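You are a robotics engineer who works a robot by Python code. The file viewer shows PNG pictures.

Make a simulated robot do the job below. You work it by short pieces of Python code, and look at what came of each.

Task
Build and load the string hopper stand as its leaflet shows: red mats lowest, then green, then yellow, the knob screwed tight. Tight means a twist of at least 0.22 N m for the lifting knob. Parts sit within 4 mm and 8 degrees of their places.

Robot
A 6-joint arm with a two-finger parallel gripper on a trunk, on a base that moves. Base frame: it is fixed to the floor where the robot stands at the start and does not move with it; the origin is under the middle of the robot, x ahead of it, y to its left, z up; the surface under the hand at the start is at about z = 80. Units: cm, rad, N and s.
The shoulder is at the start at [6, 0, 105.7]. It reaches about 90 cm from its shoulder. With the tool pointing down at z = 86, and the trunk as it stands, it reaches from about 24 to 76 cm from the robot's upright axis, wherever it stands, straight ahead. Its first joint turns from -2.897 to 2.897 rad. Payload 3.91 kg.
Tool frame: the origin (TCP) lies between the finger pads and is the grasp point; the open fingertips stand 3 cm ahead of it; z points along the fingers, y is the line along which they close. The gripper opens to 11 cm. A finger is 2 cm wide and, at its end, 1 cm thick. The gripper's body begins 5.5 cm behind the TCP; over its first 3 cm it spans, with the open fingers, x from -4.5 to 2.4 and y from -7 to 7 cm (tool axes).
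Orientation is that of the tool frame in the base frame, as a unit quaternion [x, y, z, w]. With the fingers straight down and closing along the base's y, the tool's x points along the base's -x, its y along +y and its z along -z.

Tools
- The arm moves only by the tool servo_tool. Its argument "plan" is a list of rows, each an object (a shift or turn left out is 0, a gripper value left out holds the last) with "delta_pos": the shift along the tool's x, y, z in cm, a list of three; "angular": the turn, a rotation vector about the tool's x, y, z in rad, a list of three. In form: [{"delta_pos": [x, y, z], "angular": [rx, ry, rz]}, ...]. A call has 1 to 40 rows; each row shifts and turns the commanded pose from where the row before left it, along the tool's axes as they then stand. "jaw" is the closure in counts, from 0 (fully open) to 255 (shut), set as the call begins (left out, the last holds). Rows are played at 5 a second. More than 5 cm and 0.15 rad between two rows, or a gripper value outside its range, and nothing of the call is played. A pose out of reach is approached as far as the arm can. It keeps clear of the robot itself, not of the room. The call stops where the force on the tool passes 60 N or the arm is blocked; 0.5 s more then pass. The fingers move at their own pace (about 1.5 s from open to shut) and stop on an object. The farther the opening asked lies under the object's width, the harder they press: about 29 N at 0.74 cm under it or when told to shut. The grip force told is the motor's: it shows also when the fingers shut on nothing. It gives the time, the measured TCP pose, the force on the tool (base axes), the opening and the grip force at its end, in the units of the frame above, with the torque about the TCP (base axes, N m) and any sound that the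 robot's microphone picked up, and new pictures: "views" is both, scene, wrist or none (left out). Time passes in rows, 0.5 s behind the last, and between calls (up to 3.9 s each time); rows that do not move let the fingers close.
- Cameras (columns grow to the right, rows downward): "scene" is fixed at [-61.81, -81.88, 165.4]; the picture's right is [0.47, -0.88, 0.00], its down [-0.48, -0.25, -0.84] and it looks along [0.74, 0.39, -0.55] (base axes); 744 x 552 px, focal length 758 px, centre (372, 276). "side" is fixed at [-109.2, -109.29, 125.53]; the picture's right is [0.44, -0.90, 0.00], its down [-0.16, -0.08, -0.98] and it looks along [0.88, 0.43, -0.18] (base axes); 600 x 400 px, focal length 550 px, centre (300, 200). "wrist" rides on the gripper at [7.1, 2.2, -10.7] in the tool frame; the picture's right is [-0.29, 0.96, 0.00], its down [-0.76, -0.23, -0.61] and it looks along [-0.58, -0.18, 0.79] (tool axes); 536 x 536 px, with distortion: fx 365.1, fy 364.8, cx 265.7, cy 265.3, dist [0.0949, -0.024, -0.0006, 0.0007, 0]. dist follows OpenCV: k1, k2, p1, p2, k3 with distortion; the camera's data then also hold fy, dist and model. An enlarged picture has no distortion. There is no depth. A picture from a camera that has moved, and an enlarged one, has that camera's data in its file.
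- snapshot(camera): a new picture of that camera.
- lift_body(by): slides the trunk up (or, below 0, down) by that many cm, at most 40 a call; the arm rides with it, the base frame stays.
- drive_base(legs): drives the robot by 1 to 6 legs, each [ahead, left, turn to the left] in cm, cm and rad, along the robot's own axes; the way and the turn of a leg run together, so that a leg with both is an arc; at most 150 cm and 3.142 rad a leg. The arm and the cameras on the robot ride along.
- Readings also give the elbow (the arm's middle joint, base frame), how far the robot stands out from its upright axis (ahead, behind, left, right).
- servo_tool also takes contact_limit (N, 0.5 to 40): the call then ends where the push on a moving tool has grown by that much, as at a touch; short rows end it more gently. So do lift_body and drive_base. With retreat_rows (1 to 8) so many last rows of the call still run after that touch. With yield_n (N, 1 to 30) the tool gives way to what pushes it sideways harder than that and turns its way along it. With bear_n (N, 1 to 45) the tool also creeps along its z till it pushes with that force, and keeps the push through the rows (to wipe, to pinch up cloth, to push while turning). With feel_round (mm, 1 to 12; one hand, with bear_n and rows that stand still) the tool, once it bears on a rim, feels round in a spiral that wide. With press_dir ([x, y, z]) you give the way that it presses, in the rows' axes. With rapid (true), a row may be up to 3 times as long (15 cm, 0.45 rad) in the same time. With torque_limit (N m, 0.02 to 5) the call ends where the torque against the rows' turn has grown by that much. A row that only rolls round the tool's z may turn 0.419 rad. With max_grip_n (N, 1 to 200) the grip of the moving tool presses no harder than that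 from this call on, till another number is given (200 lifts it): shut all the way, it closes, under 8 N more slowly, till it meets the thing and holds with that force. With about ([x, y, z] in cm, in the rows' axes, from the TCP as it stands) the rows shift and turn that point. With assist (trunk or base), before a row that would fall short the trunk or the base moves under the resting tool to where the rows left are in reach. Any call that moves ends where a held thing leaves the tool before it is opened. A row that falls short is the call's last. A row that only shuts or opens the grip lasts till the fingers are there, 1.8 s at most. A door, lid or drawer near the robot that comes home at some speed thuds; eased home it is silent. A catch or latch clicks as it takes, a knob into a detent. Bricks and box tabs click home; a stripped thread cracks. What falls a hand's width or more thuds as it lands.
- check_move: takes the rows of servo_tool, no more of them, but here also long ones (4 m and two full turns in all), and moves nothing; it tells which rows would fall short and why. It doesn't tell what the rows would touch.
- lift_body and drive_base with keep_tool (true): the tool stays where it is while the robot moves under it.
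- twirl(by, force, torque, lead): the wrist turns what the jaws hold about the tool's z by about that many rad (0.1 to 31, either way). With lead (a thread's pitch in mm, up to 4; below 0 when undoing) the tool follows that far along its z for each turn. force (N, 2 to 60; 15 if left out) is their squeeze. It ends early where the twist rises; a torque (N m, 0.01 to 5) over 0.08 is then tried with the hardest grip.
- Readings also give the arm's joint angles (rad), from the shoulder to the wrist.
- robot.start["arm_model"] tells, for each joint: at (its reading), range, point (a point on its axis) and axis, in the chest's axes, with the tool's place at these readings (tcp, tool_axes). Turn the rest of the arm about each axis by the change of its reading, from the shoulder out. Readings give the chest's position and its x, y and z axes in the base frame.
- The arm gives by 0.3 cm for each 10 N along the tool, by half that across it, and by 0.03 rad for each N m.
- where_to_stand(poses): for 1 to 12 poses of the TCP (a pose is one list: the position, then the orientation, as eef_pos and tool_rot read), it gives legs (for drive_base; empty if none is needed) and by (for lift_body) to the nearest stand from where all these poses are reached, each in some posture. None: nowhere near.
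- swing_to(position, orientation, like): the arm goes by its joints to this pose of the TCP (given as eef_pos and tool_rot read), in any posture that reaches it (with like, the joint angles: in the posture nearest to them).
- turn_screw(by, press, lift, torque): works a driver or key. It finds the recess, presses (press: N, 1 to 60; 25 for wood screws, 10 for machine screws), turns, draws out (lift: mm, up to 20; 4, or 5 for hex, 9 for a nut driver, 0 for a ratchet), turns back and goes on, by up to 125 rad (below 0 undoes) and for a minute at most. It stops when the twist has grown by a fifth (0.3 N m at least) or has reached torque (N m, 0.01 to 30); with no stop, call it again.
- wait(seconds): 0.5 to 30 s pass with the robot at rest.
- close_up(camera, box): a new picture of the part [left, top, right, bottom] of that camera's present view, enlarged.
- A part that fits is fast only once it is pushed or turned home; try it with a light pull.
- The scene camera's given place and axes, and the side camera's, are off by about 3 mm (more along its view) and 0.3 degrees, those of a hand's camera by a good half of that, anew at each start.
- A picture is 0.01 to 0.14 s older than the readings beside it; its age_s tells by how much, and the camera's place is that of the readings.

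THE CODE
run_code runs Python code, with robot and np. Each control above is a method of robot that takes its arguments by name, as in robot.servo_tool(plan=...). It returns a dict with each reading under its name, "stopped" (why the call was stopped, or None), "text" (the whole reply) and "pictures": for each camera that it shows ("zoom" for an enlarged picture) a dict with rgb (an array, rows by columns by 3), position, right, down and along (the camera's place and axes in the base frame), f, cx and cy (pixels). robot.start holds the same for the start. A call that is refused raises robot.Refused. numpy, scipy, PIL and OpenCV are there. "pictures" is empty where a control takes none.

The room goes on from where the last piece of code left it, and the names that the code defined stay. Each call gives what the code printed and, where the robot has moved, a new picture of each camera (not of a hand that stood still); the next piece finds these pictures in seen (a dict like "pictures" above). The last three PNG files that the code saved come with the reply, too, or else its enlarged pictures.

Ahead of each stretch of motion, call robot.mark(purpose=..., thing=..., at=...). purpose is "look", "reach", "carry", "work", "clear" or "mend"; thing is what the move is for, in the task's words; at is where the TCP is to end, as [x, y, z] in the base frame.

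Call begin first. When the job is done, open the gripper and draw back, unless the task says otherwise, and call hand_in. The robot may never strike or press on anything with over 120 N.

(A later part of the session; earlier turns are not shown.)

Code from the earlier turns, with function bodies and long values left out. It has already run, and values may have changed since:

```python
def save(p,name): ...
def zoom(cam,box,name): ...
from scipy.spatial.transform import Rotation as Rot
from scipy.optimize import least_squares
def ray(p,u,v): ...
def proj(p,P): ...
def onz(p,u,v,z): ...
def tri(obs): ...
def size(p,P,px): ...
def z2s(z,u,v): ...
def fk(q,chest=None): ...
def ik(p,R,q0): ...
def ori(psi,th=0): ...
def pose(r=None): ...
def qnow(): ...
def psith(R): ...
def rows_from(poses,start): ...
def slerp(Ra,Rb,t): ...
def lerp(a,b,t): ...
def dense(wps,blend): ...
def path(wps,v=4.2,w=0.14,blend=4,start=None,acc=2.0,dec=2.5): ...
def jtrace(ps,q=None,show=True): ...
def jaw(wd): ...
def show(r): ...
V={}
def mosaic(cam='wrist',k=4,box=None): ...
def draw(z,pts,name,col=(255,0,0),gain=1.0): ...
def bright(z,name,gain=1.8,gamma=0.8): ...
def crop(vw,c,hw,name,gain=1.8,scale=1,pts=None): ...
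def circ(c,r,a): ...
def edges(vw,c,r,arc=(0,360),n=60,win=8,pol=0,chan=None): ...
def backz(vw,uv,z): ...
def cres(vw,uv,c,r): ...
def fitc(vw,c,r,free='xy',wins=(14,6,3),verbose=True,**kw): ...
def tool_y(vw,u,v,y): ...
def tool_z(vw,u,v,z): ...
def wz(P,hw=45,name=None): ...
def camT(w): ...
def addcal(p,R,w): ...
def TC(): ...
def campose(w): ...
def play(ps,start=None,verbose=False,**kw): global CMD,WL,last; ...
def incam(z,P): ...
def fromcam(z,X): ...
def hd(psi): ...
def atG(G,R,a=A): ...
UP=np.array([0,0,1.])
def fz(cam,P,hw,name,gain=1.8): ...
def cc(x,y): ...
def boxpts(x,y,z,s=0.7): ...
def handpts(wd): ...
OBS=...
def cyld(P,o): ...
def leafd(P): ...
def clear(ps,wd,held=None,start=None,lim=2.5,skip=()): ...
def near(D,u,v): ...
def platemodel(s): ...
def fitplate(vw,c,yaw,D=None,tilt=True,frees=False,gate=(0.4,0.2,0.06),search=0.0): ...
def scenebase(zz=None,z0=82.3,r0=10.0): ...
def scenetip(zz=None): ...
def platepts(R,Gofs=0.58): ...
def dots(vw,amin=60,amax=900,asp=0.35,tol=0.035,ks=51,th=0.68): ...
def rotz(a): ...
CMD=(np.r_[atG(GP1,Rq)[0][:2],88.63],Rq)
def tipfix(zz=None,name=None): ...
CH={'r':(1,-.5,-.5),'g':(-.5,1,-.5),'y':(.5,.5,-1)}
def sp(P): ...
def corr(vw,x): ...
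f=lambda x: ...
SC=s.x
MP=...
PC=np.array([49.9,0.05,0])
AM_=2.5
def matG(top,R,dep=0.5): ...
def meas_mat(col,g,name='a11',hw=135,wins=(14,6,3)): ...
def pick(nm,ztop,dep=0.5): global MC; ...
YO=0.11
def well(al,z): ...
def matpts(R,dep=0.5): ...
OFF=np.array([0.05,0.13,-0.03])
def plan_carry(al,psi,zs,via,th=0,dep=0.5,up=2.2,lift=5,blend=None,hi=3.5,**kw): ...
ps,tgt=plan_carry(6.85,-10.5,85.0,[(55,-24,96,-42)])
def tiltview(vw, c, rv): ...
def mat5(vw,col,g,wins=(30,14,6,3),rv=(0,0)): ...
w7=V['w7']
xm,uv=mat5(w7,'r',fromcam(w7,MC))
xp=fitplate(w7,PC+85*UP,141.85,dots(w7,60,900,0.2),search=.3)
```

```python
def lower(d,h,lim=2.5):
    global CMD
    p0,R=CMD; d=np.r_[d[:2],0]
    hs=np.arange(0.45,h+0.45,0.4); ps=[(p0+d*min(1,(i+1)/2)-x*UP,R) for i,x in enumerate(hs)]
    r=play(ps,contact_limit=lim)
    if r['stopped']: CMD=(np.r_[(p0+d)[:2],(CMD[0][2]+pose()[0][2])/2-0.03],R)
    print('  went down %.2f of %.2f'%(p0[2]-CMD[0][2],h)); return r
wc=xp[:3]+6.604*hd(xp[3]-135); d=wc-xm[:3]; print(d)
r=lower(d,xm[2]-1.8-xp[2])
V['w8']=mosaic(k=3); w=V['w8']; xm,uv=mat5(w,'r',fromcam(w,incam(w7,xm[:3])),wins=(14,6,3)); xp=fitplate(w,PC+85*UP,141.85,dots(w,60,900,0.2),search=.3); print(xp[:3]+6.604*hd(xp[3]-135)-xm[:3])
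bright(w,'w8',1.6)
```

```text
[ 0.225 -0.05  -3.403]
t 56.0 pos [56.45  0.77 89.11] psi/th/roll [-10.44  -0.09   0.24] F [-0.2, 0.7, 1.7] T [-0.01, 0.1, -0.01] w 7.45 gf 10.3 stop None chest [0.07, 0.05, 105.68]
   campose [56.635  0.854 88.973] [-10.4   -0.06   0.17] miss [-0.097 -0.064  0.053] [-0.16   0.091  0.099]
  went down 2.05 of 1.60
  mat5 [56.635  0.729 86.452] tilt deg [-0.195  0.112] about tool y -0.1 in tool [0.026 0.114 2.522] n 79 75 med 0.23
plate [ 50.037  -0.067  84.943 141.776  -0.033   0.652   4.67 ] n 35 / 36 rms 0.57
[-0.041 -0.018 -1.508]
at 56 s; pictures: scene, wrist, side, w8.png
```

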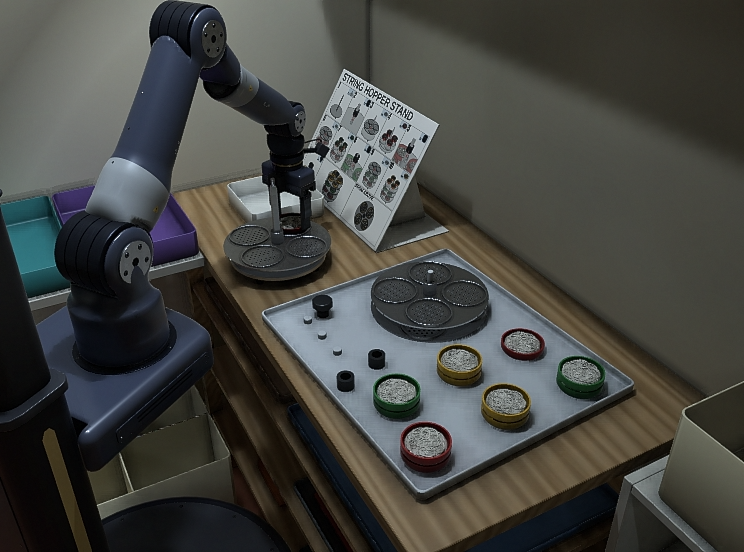

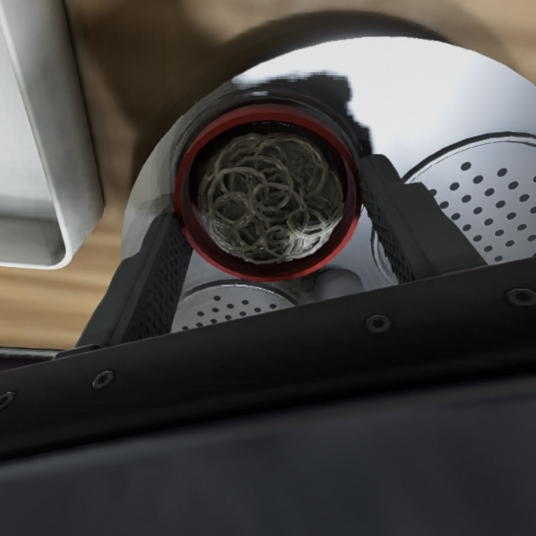

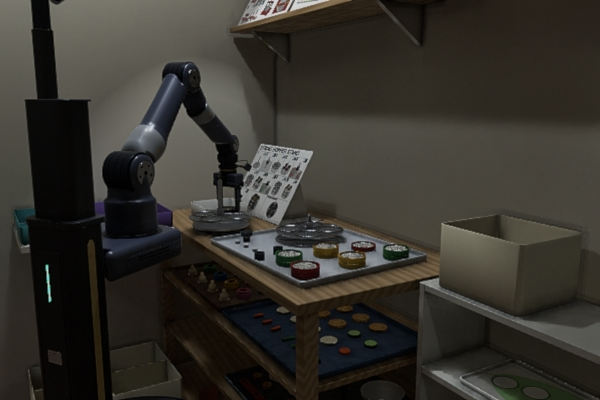

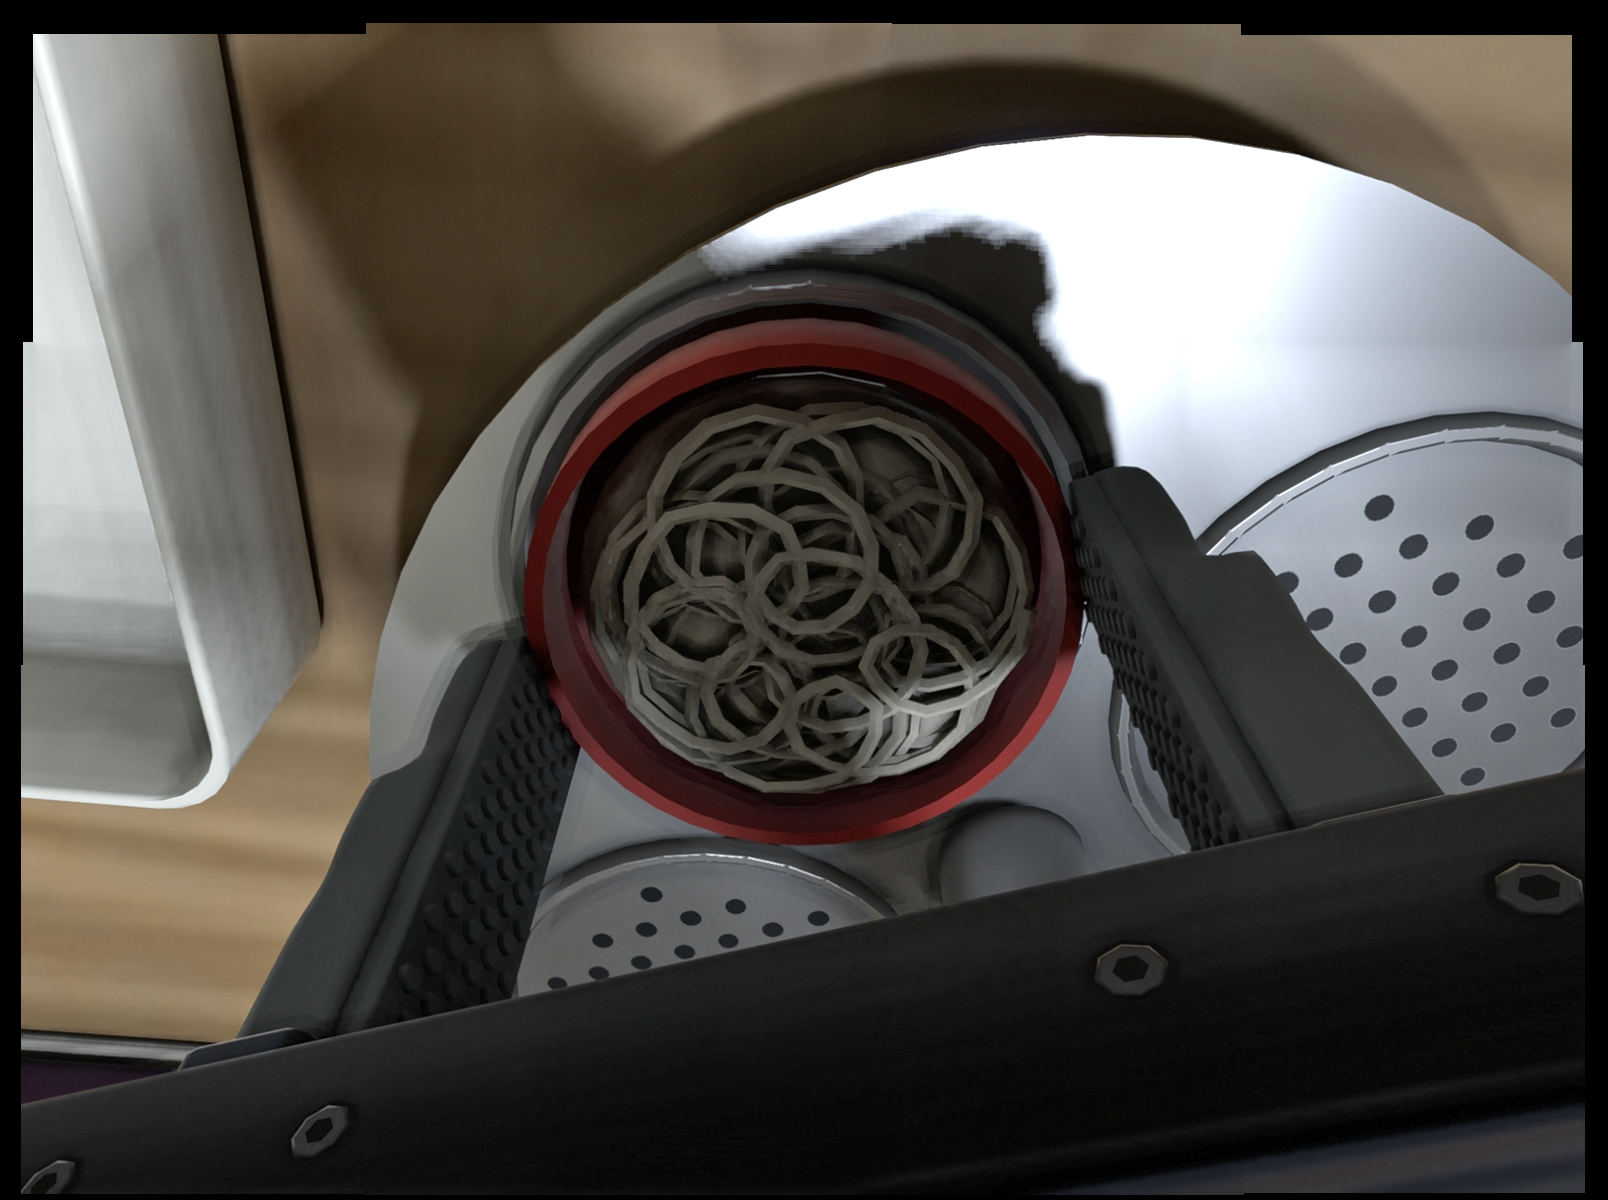

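```python
MH=1.6
def release(thing,wd=8.9,h=5.0,shift=(0,0,0)):
    p0,R=CMD; robot.mark(purpose='clear',thing=thing,at=(p0+h*UP+shift).tolist())
    ps=[CMD,CMD]+path([(p0+1.8*UP,R),(p0+h*UP+shift,R)],start=CMD,v=3,acc=1.5,dec=1.5,blend=1)
    return play(ps,jaw=jaw(wd))
r=release('first red mat',h=5.5,shift=0.3*hd(6.85))
def scmat(nm,zt,c=None,verbose=True):
    c=np.r_[MP[nm],zt] if c is None else c
    z=corr(fz('scene',c+[0,-0.6,0],62,None),SC); return fitc(z,c,3.795,'xy',wins=(12,5,3),arc=(-70,110),pol=-1,chan=CH[nm[0]],verbose=verbose)[0]
scmat('r2',82.2)
def checkwell(col,al,zs,name=None):
    w=mosaic(k=3); xp=fitplate(w,PC+zs*UP,141.85,dots(w,60,900,0.2),search=.3)
    xm,uv=mat5(w,col,well(al,zs+MH),wins=(20,8,3)); print('  mat - well',xm[:3]-(xp[:3]+6.604*hd(al)))
    if name: bright(w,name,1.6)
checkwell('r',6.85,85.0)
zs=fz('scene',np.r_[MP['r2'],82],40,'e1')
```

```text
t 57.9 pos [56.97  0.96 94.59] psi/th/roll [-10.44  -0.09   0.24] F [-0.3, 0.0, 1.4] T [-0.03, -0.01, -0.01] w 8.86 gf 0.2 stop None chest [0.07, 0.05, 105.67]
   campose [57.002  0.885 94.554] [-10.5   -0.11   0.1 ] miss [-0.027 -0.068  0.134] [-0.08   0.128 -0.   ]
fit [ 44.937 -55.201  82.2     3.795] n 60 / 60 rms 0.08
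plate [ 50.064   0.002  85.054 141.822  -0.026   0.128   4.67 ] n 68 / 71 rms 0.23
  mat5 [56.663  0.775 86.569] tilt deg [-0.071  0.087] about tool y -0.1 in tool [-0.298  0.156  7.986] n 90 90 med 0.24
  mat - well [ 0.042 -0.014  1.514]
at 58 s; pictures: scene, wrist, side, e1.png
```

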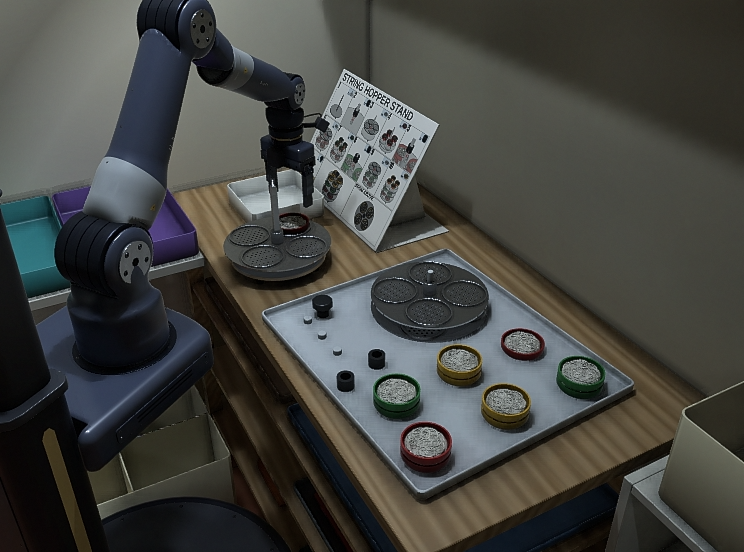

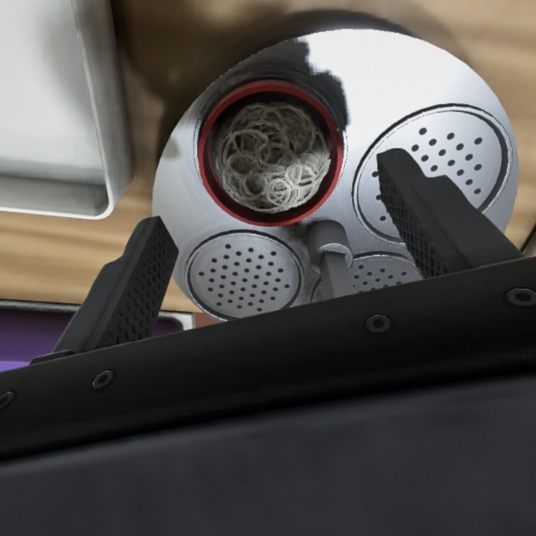

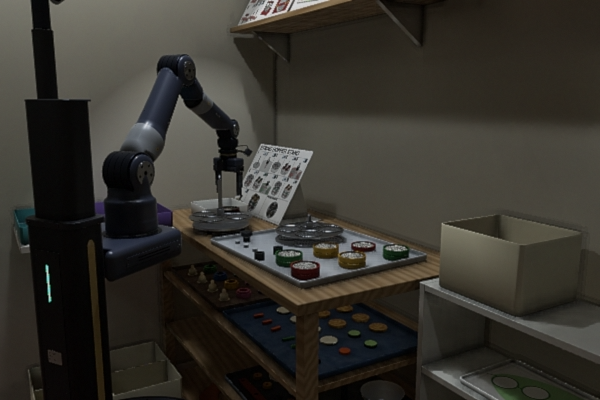

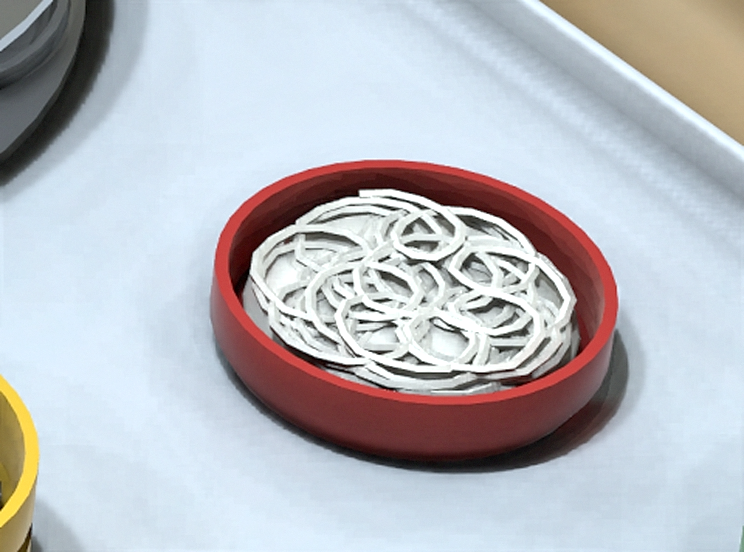

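```python
def plan_reach(nm,ztop,psi,via,th=0,dep=0.4,blend=None,wd=9.6,**kw):
    Rm=ori(psi,th); top=np.r_[MP[nm],ztop]+OFF
    wps=[(np.array(v[:3],float),ori(v[3],v[4] if len(v)>4 else th)) for v in via]+[matG(top+4.2*UP,Rm,dep)]
    ps=path(wps,start=CMD,blend=blend or [12]*len(via),acc=2,dec=3.5,**kw); Q,e=jtrace(ps); res=clear(ps,wd); return ps,matG(top,Rm,dep)[0],e,res
GF=22
def pick(nm,ztop,dep=0.4):
    global MC
    z,c=meas_mat(nm[0],np.r_[MP[nm],ztop]); assert np.linalg.norm(c-np.r_[MP[nm],ztop])<0.7
    p,R=campose(z); d=(c-dep*UP)-(p+R@[0,YO,AM_]); print('  d',d)
    Rm=CMD[1]; ps=path([(CMD[0]+d*[1,1,0.4],Rm),(CMD[0]+d,Rm)],start=CMD,v=2.2,blend=1.0,acc=1.5,dec=2)
    r=play(ps); assert not r['stopped'] and np.linalg.norm(r['wrist_force'])<4
    r=play([CMD],jaw=255,max_grip_n=GF); assert 7.1<r['grip_width']<7.8
    p,R=campose(WL); z,c=meas_mat(nm[0],p+R@[0,YO,AM_]+dep*UP,'a12',170); MC=incam(z,c); print('  in tool',R.T@(c-p))
def plan_carry(al,psi,zs,via,th=0,dep=0.4,up=2.2,lift=5,blend=None,hi=3.5,**kw):
    Rw=ori(psi,th); top=well(al,zs+MH)+OFF
    wps=[(CMD[0]+lift*UP,CMD[1])]+[(np.array(v[:3],float),ori(v[3],th)) for v in via]+[matG(top+(up+hi)*UP,Rw,dep),matG(top+up*UP,Rw,dep)]
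    ps=path(wps,start=CMD,blend=blend or [2.5]+[12]*len(via)+[3],acc=3,dec=3,**kw); Q,e=jtrace(ps); res=clear(ps,7.5,held=matpts(CMD[1],dep+0.2)); return ps,matG(top,Rw,dep)[0],e,res
MH=1.55
OBS['m0']=[*well(6.85,0)[:2],3.8,86.6]; OBS['r2'][3]=82.2
ps,tgt,e,res=plan_reach('r2',82.15,-83,[(56,-22,96,-42)])
assert e<0.05 and min(v[0] for v in res.values())>0.8
robot.mark(purpose='reach',thing='second red mat',at=tgt.tolist())
r=play(ps,jaw=jaw(9.6)); pick('r2',82.15)
del OBS['r2']
ps,tgt,e,res=plan_carry(276.85,-83,85.0,[(47.5,-38,95,-83)])
```

```text
rows 17 maxerr 0.00 max dq [0.08  0.077 0.129 0.001 0.052 0.027] 
  min [-0.016  0.761  0.405 -0.002  1.061 -2.943] max [ 0.953  1.328  1.316 -0.     1.408 -2.646] end [ 0.953  1.328  0.405 -0.     1.408 -2.646]
  clearance: body-post 1.5@0.2
t 62.2 pos [ 45.05 -54.89  88.46] psi/th/roll [-82.78  -0.23  -0.26] F [-0.1, -0.5, 0.0] T [0.0, -0.03, 0.02] w 9.63 gf 0.0 stop None chest [0.0, -0.14, 105.73]
   campose [ 45.029 -54.924  88.41 ] [-82.87  -0.16  -0.09] miss [-0.021 -0.054 -0.01 ] [ 0.173 -0.07   0.126]
fit [ 44.989 -55.14   82.099   3.8  ] n 90 / 90 rms 0.16
  mat [ 44.993 -55.138  82.097] n 90 60 rms 0.15
  d [ 0.07  -0.208 -4.212]
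t 63.3 pos [ 45.09 -55.18  84.2 ] psi/th/roll [-82.78  -0.23  -0.26] F [-0.3, 0.3, 0.0] T [0.01, 0.0, -0.02] w 9.63 gf 0.0 stop None chest [0.0, -0.15, 105.73]
   campose [ 45.04  -55.006  84.183] [-82.74  -0.33  -0.15] miss [-0.08   0.072 -0.025] [ 0.342 -0.11   0.261]
t 64.8 pos [ 45.04 -55.18  84.23] psi/th/roll [-82.78   0.01  -0.16] F [0.2, -0.9, 0.6] T [0.03, 0.0, 0.01] w 7.46 gf 20.0 stop None chest [0.0, -0.15, 105.72]
   campose [ 45.075 -55.121  84.191] [-82.79  -0.04  -0.17] miss [-0.045 -0.043 -0.017] [ 0.063 -0.162  0.208]
   >> mean force: [0.01, 0.03, -0.03]
fit [ 44.963 -55.144  82.101   3.8  ] n 90 / 90 rms 0.36
  mat [ 44.967 -55.131  82.089] n 90 54 rms 0.19
  in tool [-0.002  0.115  2.101]
rows 17 maxerr 0.00 max dq [0.088 0.117 0.195 0.003 0.078 0.088] 
  min [ 0.137  0.648  0.396 -0.001  0.869 -2.655] max [ 0.956  1.393  1.563  0.003  1.386 -1.829] end [ 0.137  0.71   1.563 -0.001  0.869 -1.829]
  clearance: held-table 0.2@0.2, finger-table 0.9@0.2, body-post 1.1@16.0, held-sthub 1.4@17.0, held-base 1.7@17.0, held-post 1.8@16.0, held-m0 2.0@17.0, wrist-post 2.1@17.0, finger-m0 2.3@17.0, finger-base 2.4@17.0
at 65 s; pictures: scene, wrist, side, a11.png, a12.png
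```

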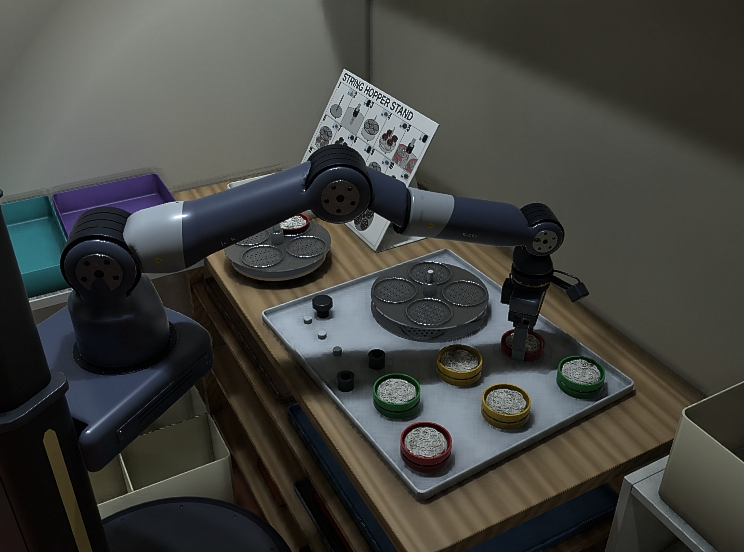

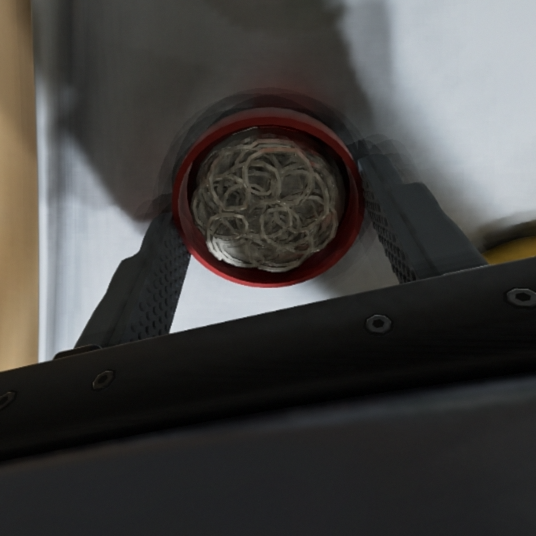

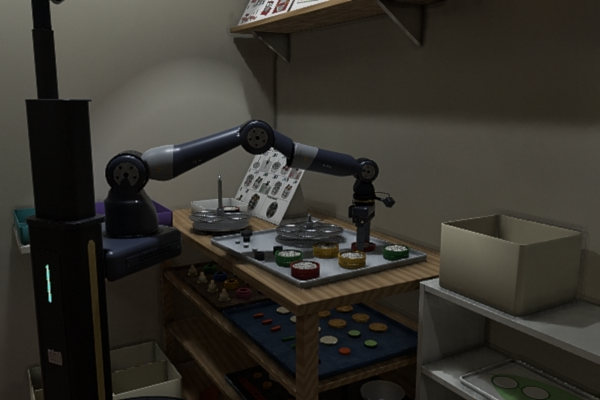

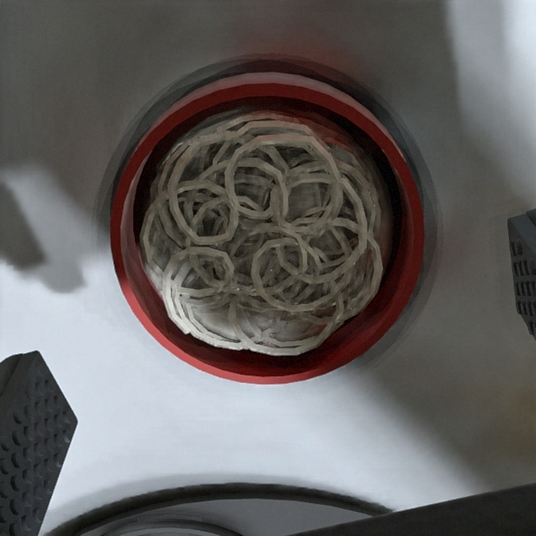

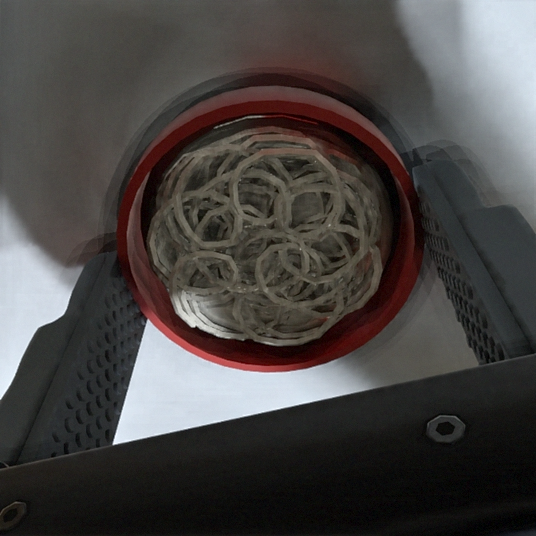

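```python
def meas_well(col,al,zs,name=None):
    global WW
    w=mosaic(k=3); WW=w
    xm,uv=mat5(w,col,fromcam(w,MC),wins=(30,14,6,3))
    D=dots(w,60,1100,0.2); xp=fitplate(w,PC+zs*UP,141.85,D,search=.3,tilt=False)
    psi=psith(w['tR'])[0]; xr,uv2=fitc(w,xp[:3],11.07,'xy',wins=(8,4),arc=(al-50,al+50),n=80)
    d=xp[:3]+6.604*hd(al)-xm[:3]; print('  well - mat',d,'rim check',xr[:2]-xp[:2])
    if name: crop(w,(804,600),(804,600),name,gain=1.6,pts=np.vstack([uv,uv2]),scale=0.7)
    return d
robot.mark(purpose='carry',thing='second red mat',at=tgt.tolist())
r=play(ps); d=meas_well('r',276.85,85.0,'c1')
```

```text
t 69.4 pos [50.62 -6.52 90.98] psi/th/roll [-82.78  -0.16  -0.01] F [0.0, 0.1, -0.5] T [0.0, 0.01, 0.01] w 7.46 gf 19.1 stop None chest [0.11, 0.01, 105.66]
   campose [50.659 -6.53  90.884] [-82.8   -0.18   0.06] miss [-0.079 -0.153  0.064] [0.176 0.079 0.202]
  mat5 [50.545 -6.542 88.789] tilt deg [0.06  0.262] about tool y -0.1 in tool [0.005 0.112 2.094] n 77 72 med 0.26
plate [ 49.88   -0.048  85.    141.805   0.      0.      4.67 ] n 8 / 12 rms 0.20
fit [49.893 -0.167 85.    11.07 ] n 58 / 58 rms 0.48
  well - mat [ 0.122 -0.063 -3.79 ] rim check [ 0.014 -0.119]
at 69 s; pictures: scene, wrist, side, c1.png
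```

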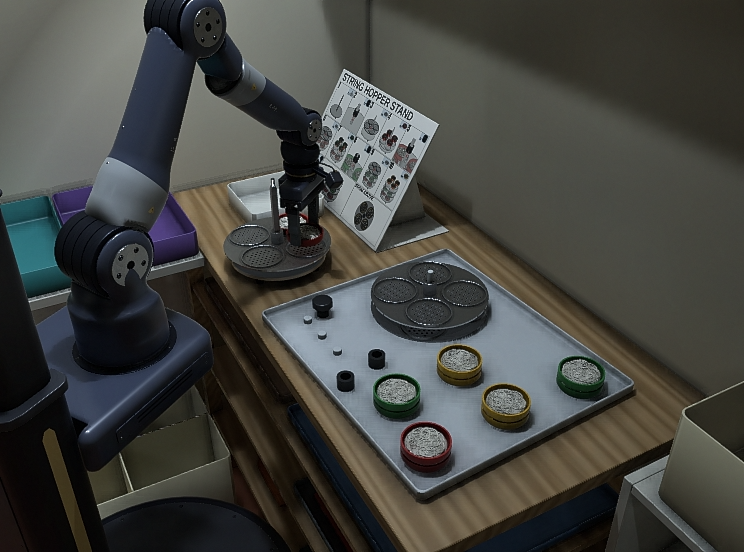

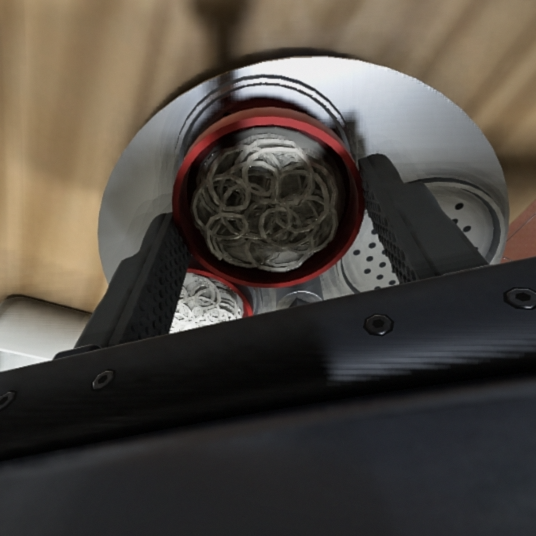

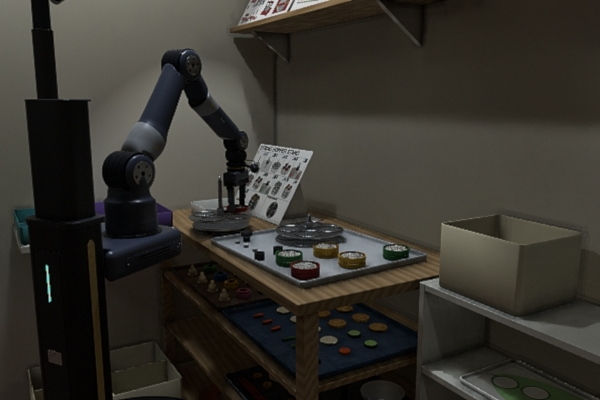

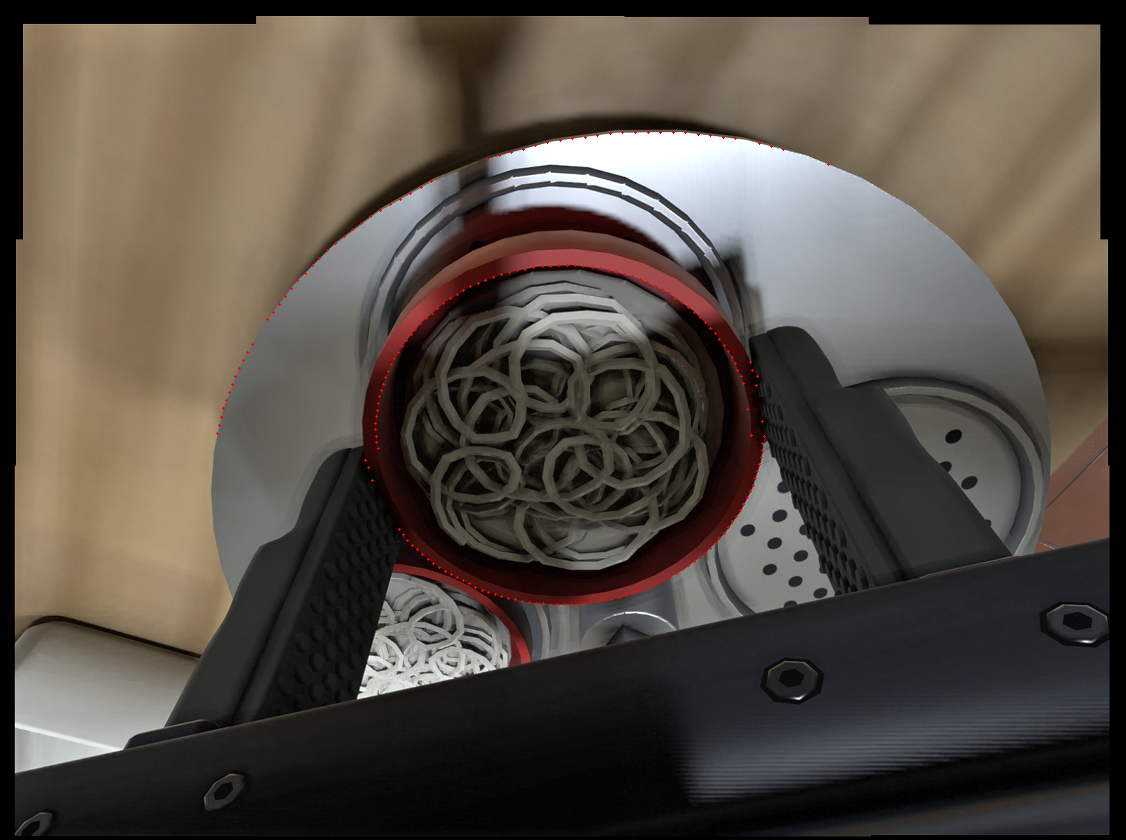

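```python
xp7=fitplate(w7,PC+85*UP,141.85,dots(w7,60,900,0.2),search=.3); x,_=fitc(w7,xp7[:3],11.15,'r',wins=(8,4),arc=(-45,70),n=80); RR=x[3]
def lower(d,lim=2.5,extra=0.08):
    global CMD
    p0,R=CMD; h=-d[2]-MH+extra; dd=np.r_[d[:2],0]; n=max(3,int(np.ceil(h/0.45)))
    ps=[(p0+dd*min(1,(i+1)/2)-h*(i+1)/n*UP,R) for i in range(n)]
    r=play(ps,contact_limit=lim)
    if r['stopped']: CMD=(np.r_[(p0+dd)[:2],(CMD[0][2]+pose()[0][2])/2-0.03],R)
    print('  went down %.2f of %.2f'%(p0[2]-CMD[0][2],h)); assert p0[2]-CMD[0][2]>h-0.35; return r
r=lower(d)
r=release('second red mat',h=5.5,shift=0.6*hd(276.85))
checkwell('r',276.85,85.0)
OBS['m1']=[*well(276.85,0)[:2],3.8,86.6]
ps,tgt,e,res=plan_reach('r1',83.7,-160,[(32,-28,96,-120)])
```

```text
plate [ 50.087  -0.075  85.066 141.818  -0.033   0.008   4.67 ] n 48 / 50 rms 0.11
fit [50.087 -0.075 85.066 11.192] n 73 / 73 rms 0.56
t 71.0 pos [50.68 -6.57 88.62] psi/th/roll [-82.78  -0.25   0.07] F [0.2, 0.3, 1.7] T [0.05, 0.01, 0.02] w 7.46 gf 20.0 stop None chest [0.11, 0.01, 105.67]
   campose [50.702 -6.595 88.708] [-82.75  -0.29  -0.06] miss [-0.158 -0.155  0.208] [ 0.294 -0.023  0.245]
  went down 2.32 of 2.32
t 72.8 pos [50.72 -7.3  94.12] psi/th/roll [-82.78  -0.25   0.07] F [0.3, -0.3, 0.4] T [0.01, 0.02, 0.02] w 8.87 gf 0.0 stop None chest [0.1, 0.01, 105.66]
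   campose [50.77  -7.059 94.23 ] [-82.75  -0.27  -0.  ] miss [-0.162 -0.023  0.23 ] [0.269 0.031 0.25 ]
plate [ 49.902   0.15   85.169 141.917   0.026   0.245   4.67 ] n 21 / 23 rms 0.16
  mat5 [50.596 -6.483 86.708] tilt deg [0.13 0.09] about tool y -0.1 in tool [-0.557  0.1    7.525] n 90 90 med 0.24
  mat - well [-0.094 -0.076  1.539]
rows 17 maxerr 0.00 max dq [0.106 0.06  0.081 0.006 0.021 0.025] 
  min [ 0.162  0.473  1.339 -0.001  0.879 -1.878] max [ 1.425  0.841  1.783  0.005  0.961 -1.774] end [ 1.425  0.841  1.339  0.     0.961 -1.774]
  clearance: body-post 2.0@0.2
at 73 s; pictures: scene, wrist, side, 300_zoom.png, 301_zoom.png, 302_zoom.png
```

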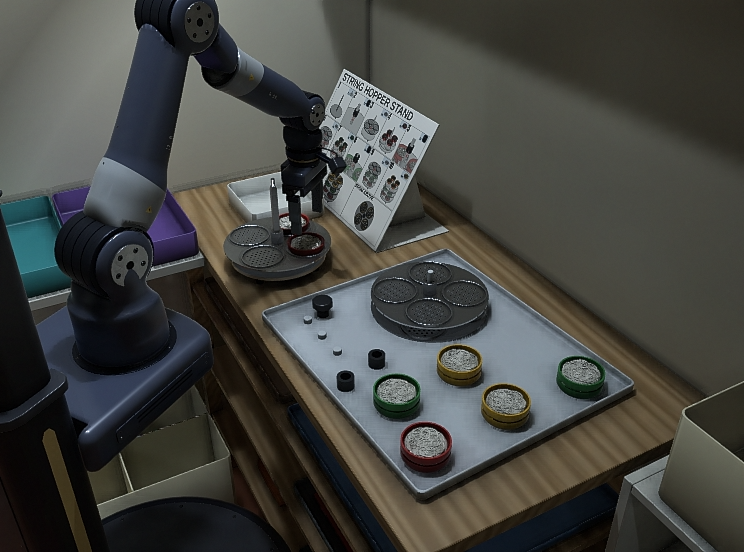

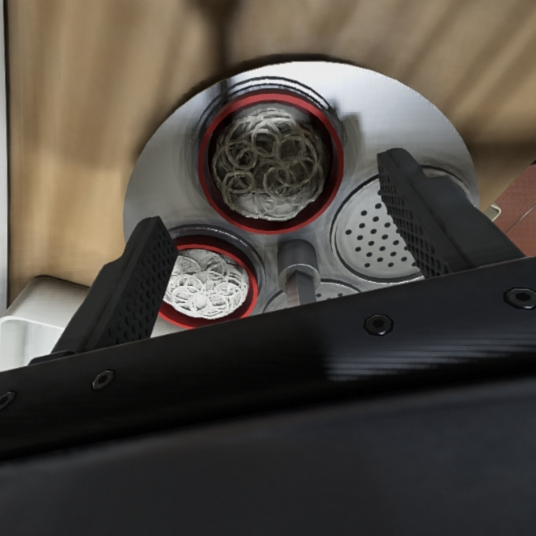

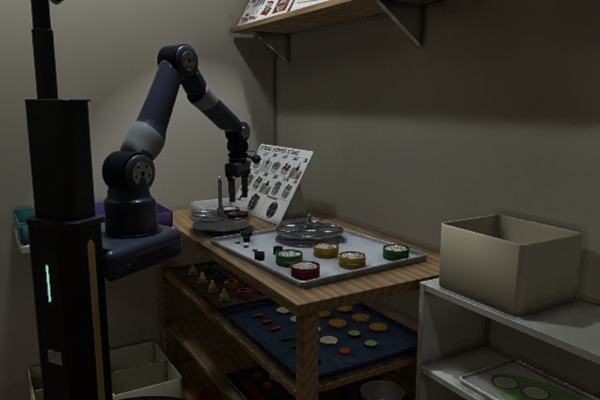

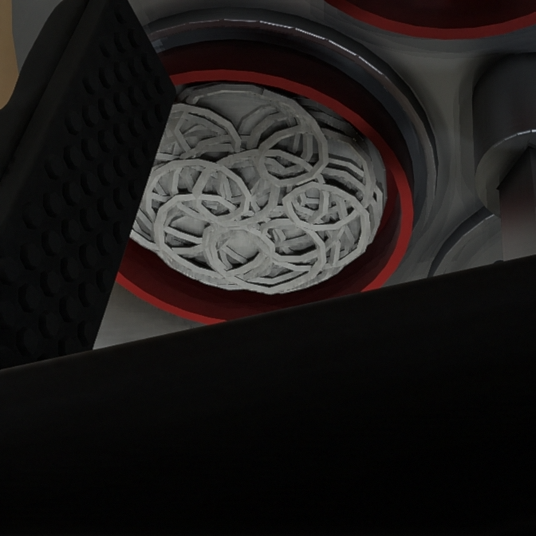

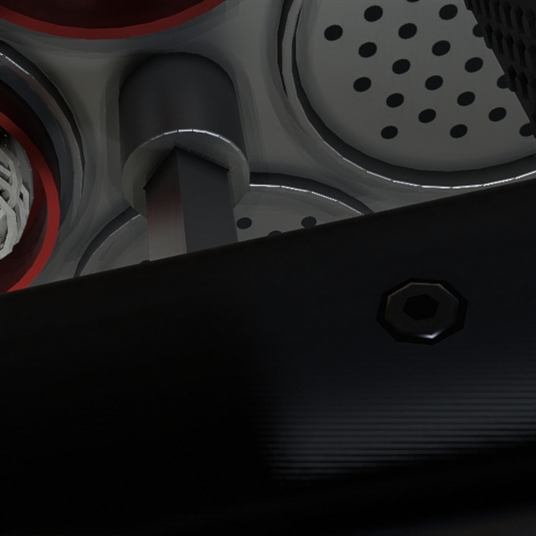

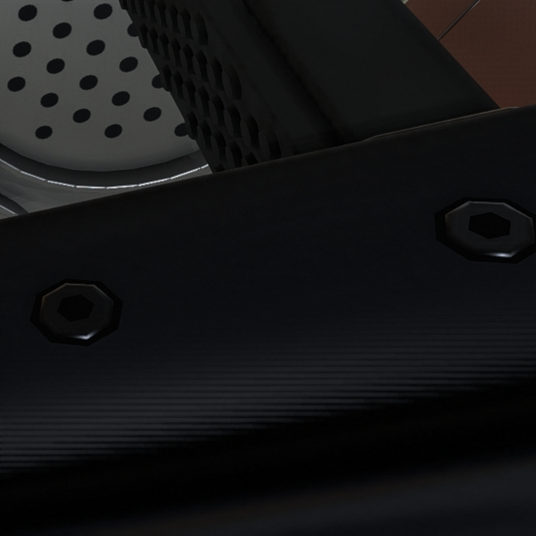

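```python
def meas_well(col,al,zs,name='c1'):
    global WW
    w=mosaic(k=3); WW=w
    xm,uv=mat5(w,col,fromcam(w,MC),wins=(30,14,6,3))
    D=dots(w,60,1100,0.2); psi=psith(w['tR'])[0]
    xr,uv2=fitc(w,PC+zs*UP,RR,'xyz',wins=(16,8,4),arc=(al-65,al+85),n=120)
    c=xr[:3]
    try:
        if len(D)>=8:
            xp=fitplate(w,xr[:3],141.85,D,search=.15,tilt=False); print('  dots - rim',xp[:3]-xr[:3])
            if np.linalg.norm(xp[:3]-xr[:3])<0.3: c=(xp[:3]+xr[:3])/2
    except Exception as ex_: print('no dots',ex_)
    d=c+6.604*hd(al)-xm[:3]; print('  well - mat',d)
    if name: crop(w,(804,600),(804,600),name,gain=1.6,pts=np.vstack([uv,uv2]),scale=0.6)
    assert np.linalg.norm(d[:2])<0.5 and np.abs(np.degrees(xm[3:])).max()<3
    return d
def okpath(e,res,lim=0.8):
    bad=[(k,v) for k,v in res.items() if v[0]<lim and v[1]>1.6]; assert e<0.05 and not bad,bad
ps,tgt,e,res=plan_reach('r1',83.7,-173,[(32,-28,96,-126)]); okpath(e,res)
robot.mark(purpose='reach',thing='third red mat',at=tgt.tolist())
r=play(ps,jaw=jaw(9.6)); pick('r1',83.7)
OBS['r1'][3]=82.2
ps,tgt,e,res=plan_carry(186.85,-173.15,85.0,[(24,-32,95,-173)]); okpath(e,res)
robot.mark(purpose='carry',thing='third red mat',at=tgt.tolist())
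r=play(ps); d=meas_well('r',186.85,85.0)
```

```text
rows 17 maxerr 0.00 max dq [0.106 0.06  0.081 0.006 0.021 0.041] 
  min [ 0.162  0.473  1.339 -0.001  0.879 -1.862] max [ 1.425  0.841  1.783  0.005  0.961 -1.548] end [ 1.425  0.841  1.339  0.     0.961 -1.548]
  clearance: body-post 2.0@0.2
t 77.3 pos [ 13.37 -50.67  90.06] psi/th/roll [-172.89   -0.12    0.11] F [0.1, 0.5, 0.9] T [-0.02, 0.01, -0.01] w 9.64 gf 0.1 stop None chest [-0.02, -0.19, 105.83]
   campose [ 13.38  -50.481  90.123] [-172.82   -0.14    0.2 ] miss [-0.11   0.009  0.153] [ 0.213 -0.11   0.18 ]
fit [ 13.587 -50.363  83.792   3.8  ] n 90 / 90 rms 0.19
  mat [ 13.55  -50.367  83.843] n 90 55 rms 0.17
  d [ 0.179 -0.005 -4.18 ]
t 78.4 pos [ 13.7  -50.63  85.76] psi/th/roll [-172.89   -0.24    0.1 ] F [-0.4, 0.4, -0.6] T [-0.02, 0.0, -0.01] w 9.64 gf 0.1 stop None chest [-0.02, -0.2, 105.83]
   campose [ 13.461 -50.463  85.858] [-172.77   -0.04    0.18] miss [-0.208  0.032  0.068] [ 0.188 -0.018  0.233]
t 79.8 pos [ 13.67 -50.64  85.75] psi/th/roll [-172.89   -0.13    0.22] F [0.6, -0.2, 1.8] T [-0.01, -0.02, 0.02] w 7.41 gf 20.2 stop None chest [-0.02, -0.19, 105.83]
   campose [ 13.443 -50.49   85.846] [-172.74   -0.07    0.26] miss [-0.226  0.006  0.056] [ 0.263 -0.042  0.263]
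   >> mean force: [0.23, -0.11, 0.52]
fit [ 13.48  -50.341  83.661   3.8  ] n 83 / 86 rms 0.26
  mat [ 13.408 -50.345  83.737] n 83 48 rms 0.24
  in tool [0.019 0.139 2.109]
rows 19 maxerr 0.00 max dq [0.127 0.077 0.114 0.002 0.056 0.127] 
  min [ 0.009  0.365  1.34  -0.001  0.739 -1.55 ] max [ 1.422  0.92   1.984  0.002  0.951 -0.128] end [ 0.009  0.566  1.836 -0.001  0.739 -0.128]
  clearance: held-r1 0.1@0.2, finger-r1 0.8@0.2, body-post 1.2@18.0, held-sthub 1.4@19.0, held-base 1.7@19.0, held-table 1.8@0.2, held-post 1.9@18.2, held-m1 2.1@19.0, wrist-post 2.1@19.0, finger-base 2.4@19.0, finger-m1 2.4@19.0, finger-table 2.5@0.2
t 84.5 pos [43.33 -0.66 90.86] psi/th/roll [-173.23    0.23    0.01] F [-0.2, 0.6, -0.4] T [-0.01, -0.01, 0.03] w 7.41 gf 19.7 stop None chest [0.04, 0.01, 105.7]
   campose [43.241 -0.639 90.825] [-173.21    0.25    0.03] miss [-0.153 -0.032  0.005] [ 0.003  0.249 -0.06 ]
  mat5 [43.196 -0.508 88.737] tilt deg [-0.197  0.244] about tool y 0.3 in tool [0.019 0.135 2.088] n 76 73 med 0.23
fit [49.882  0.222 84.937 11.192] n 109 / 113 rms 0.46
plate [ 49.864   0.21   85.017 141.885   0.      0.      4.67 ] n 9 / 9 rms 0.80
  dots - rim [-0.018 -0.012  0.08 ]
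  well - mat [ 0.119 -0.064 -3.76 ]
at 85 s; pictures: scene, wrist, side, a11.png, a12.png, c1.png
```

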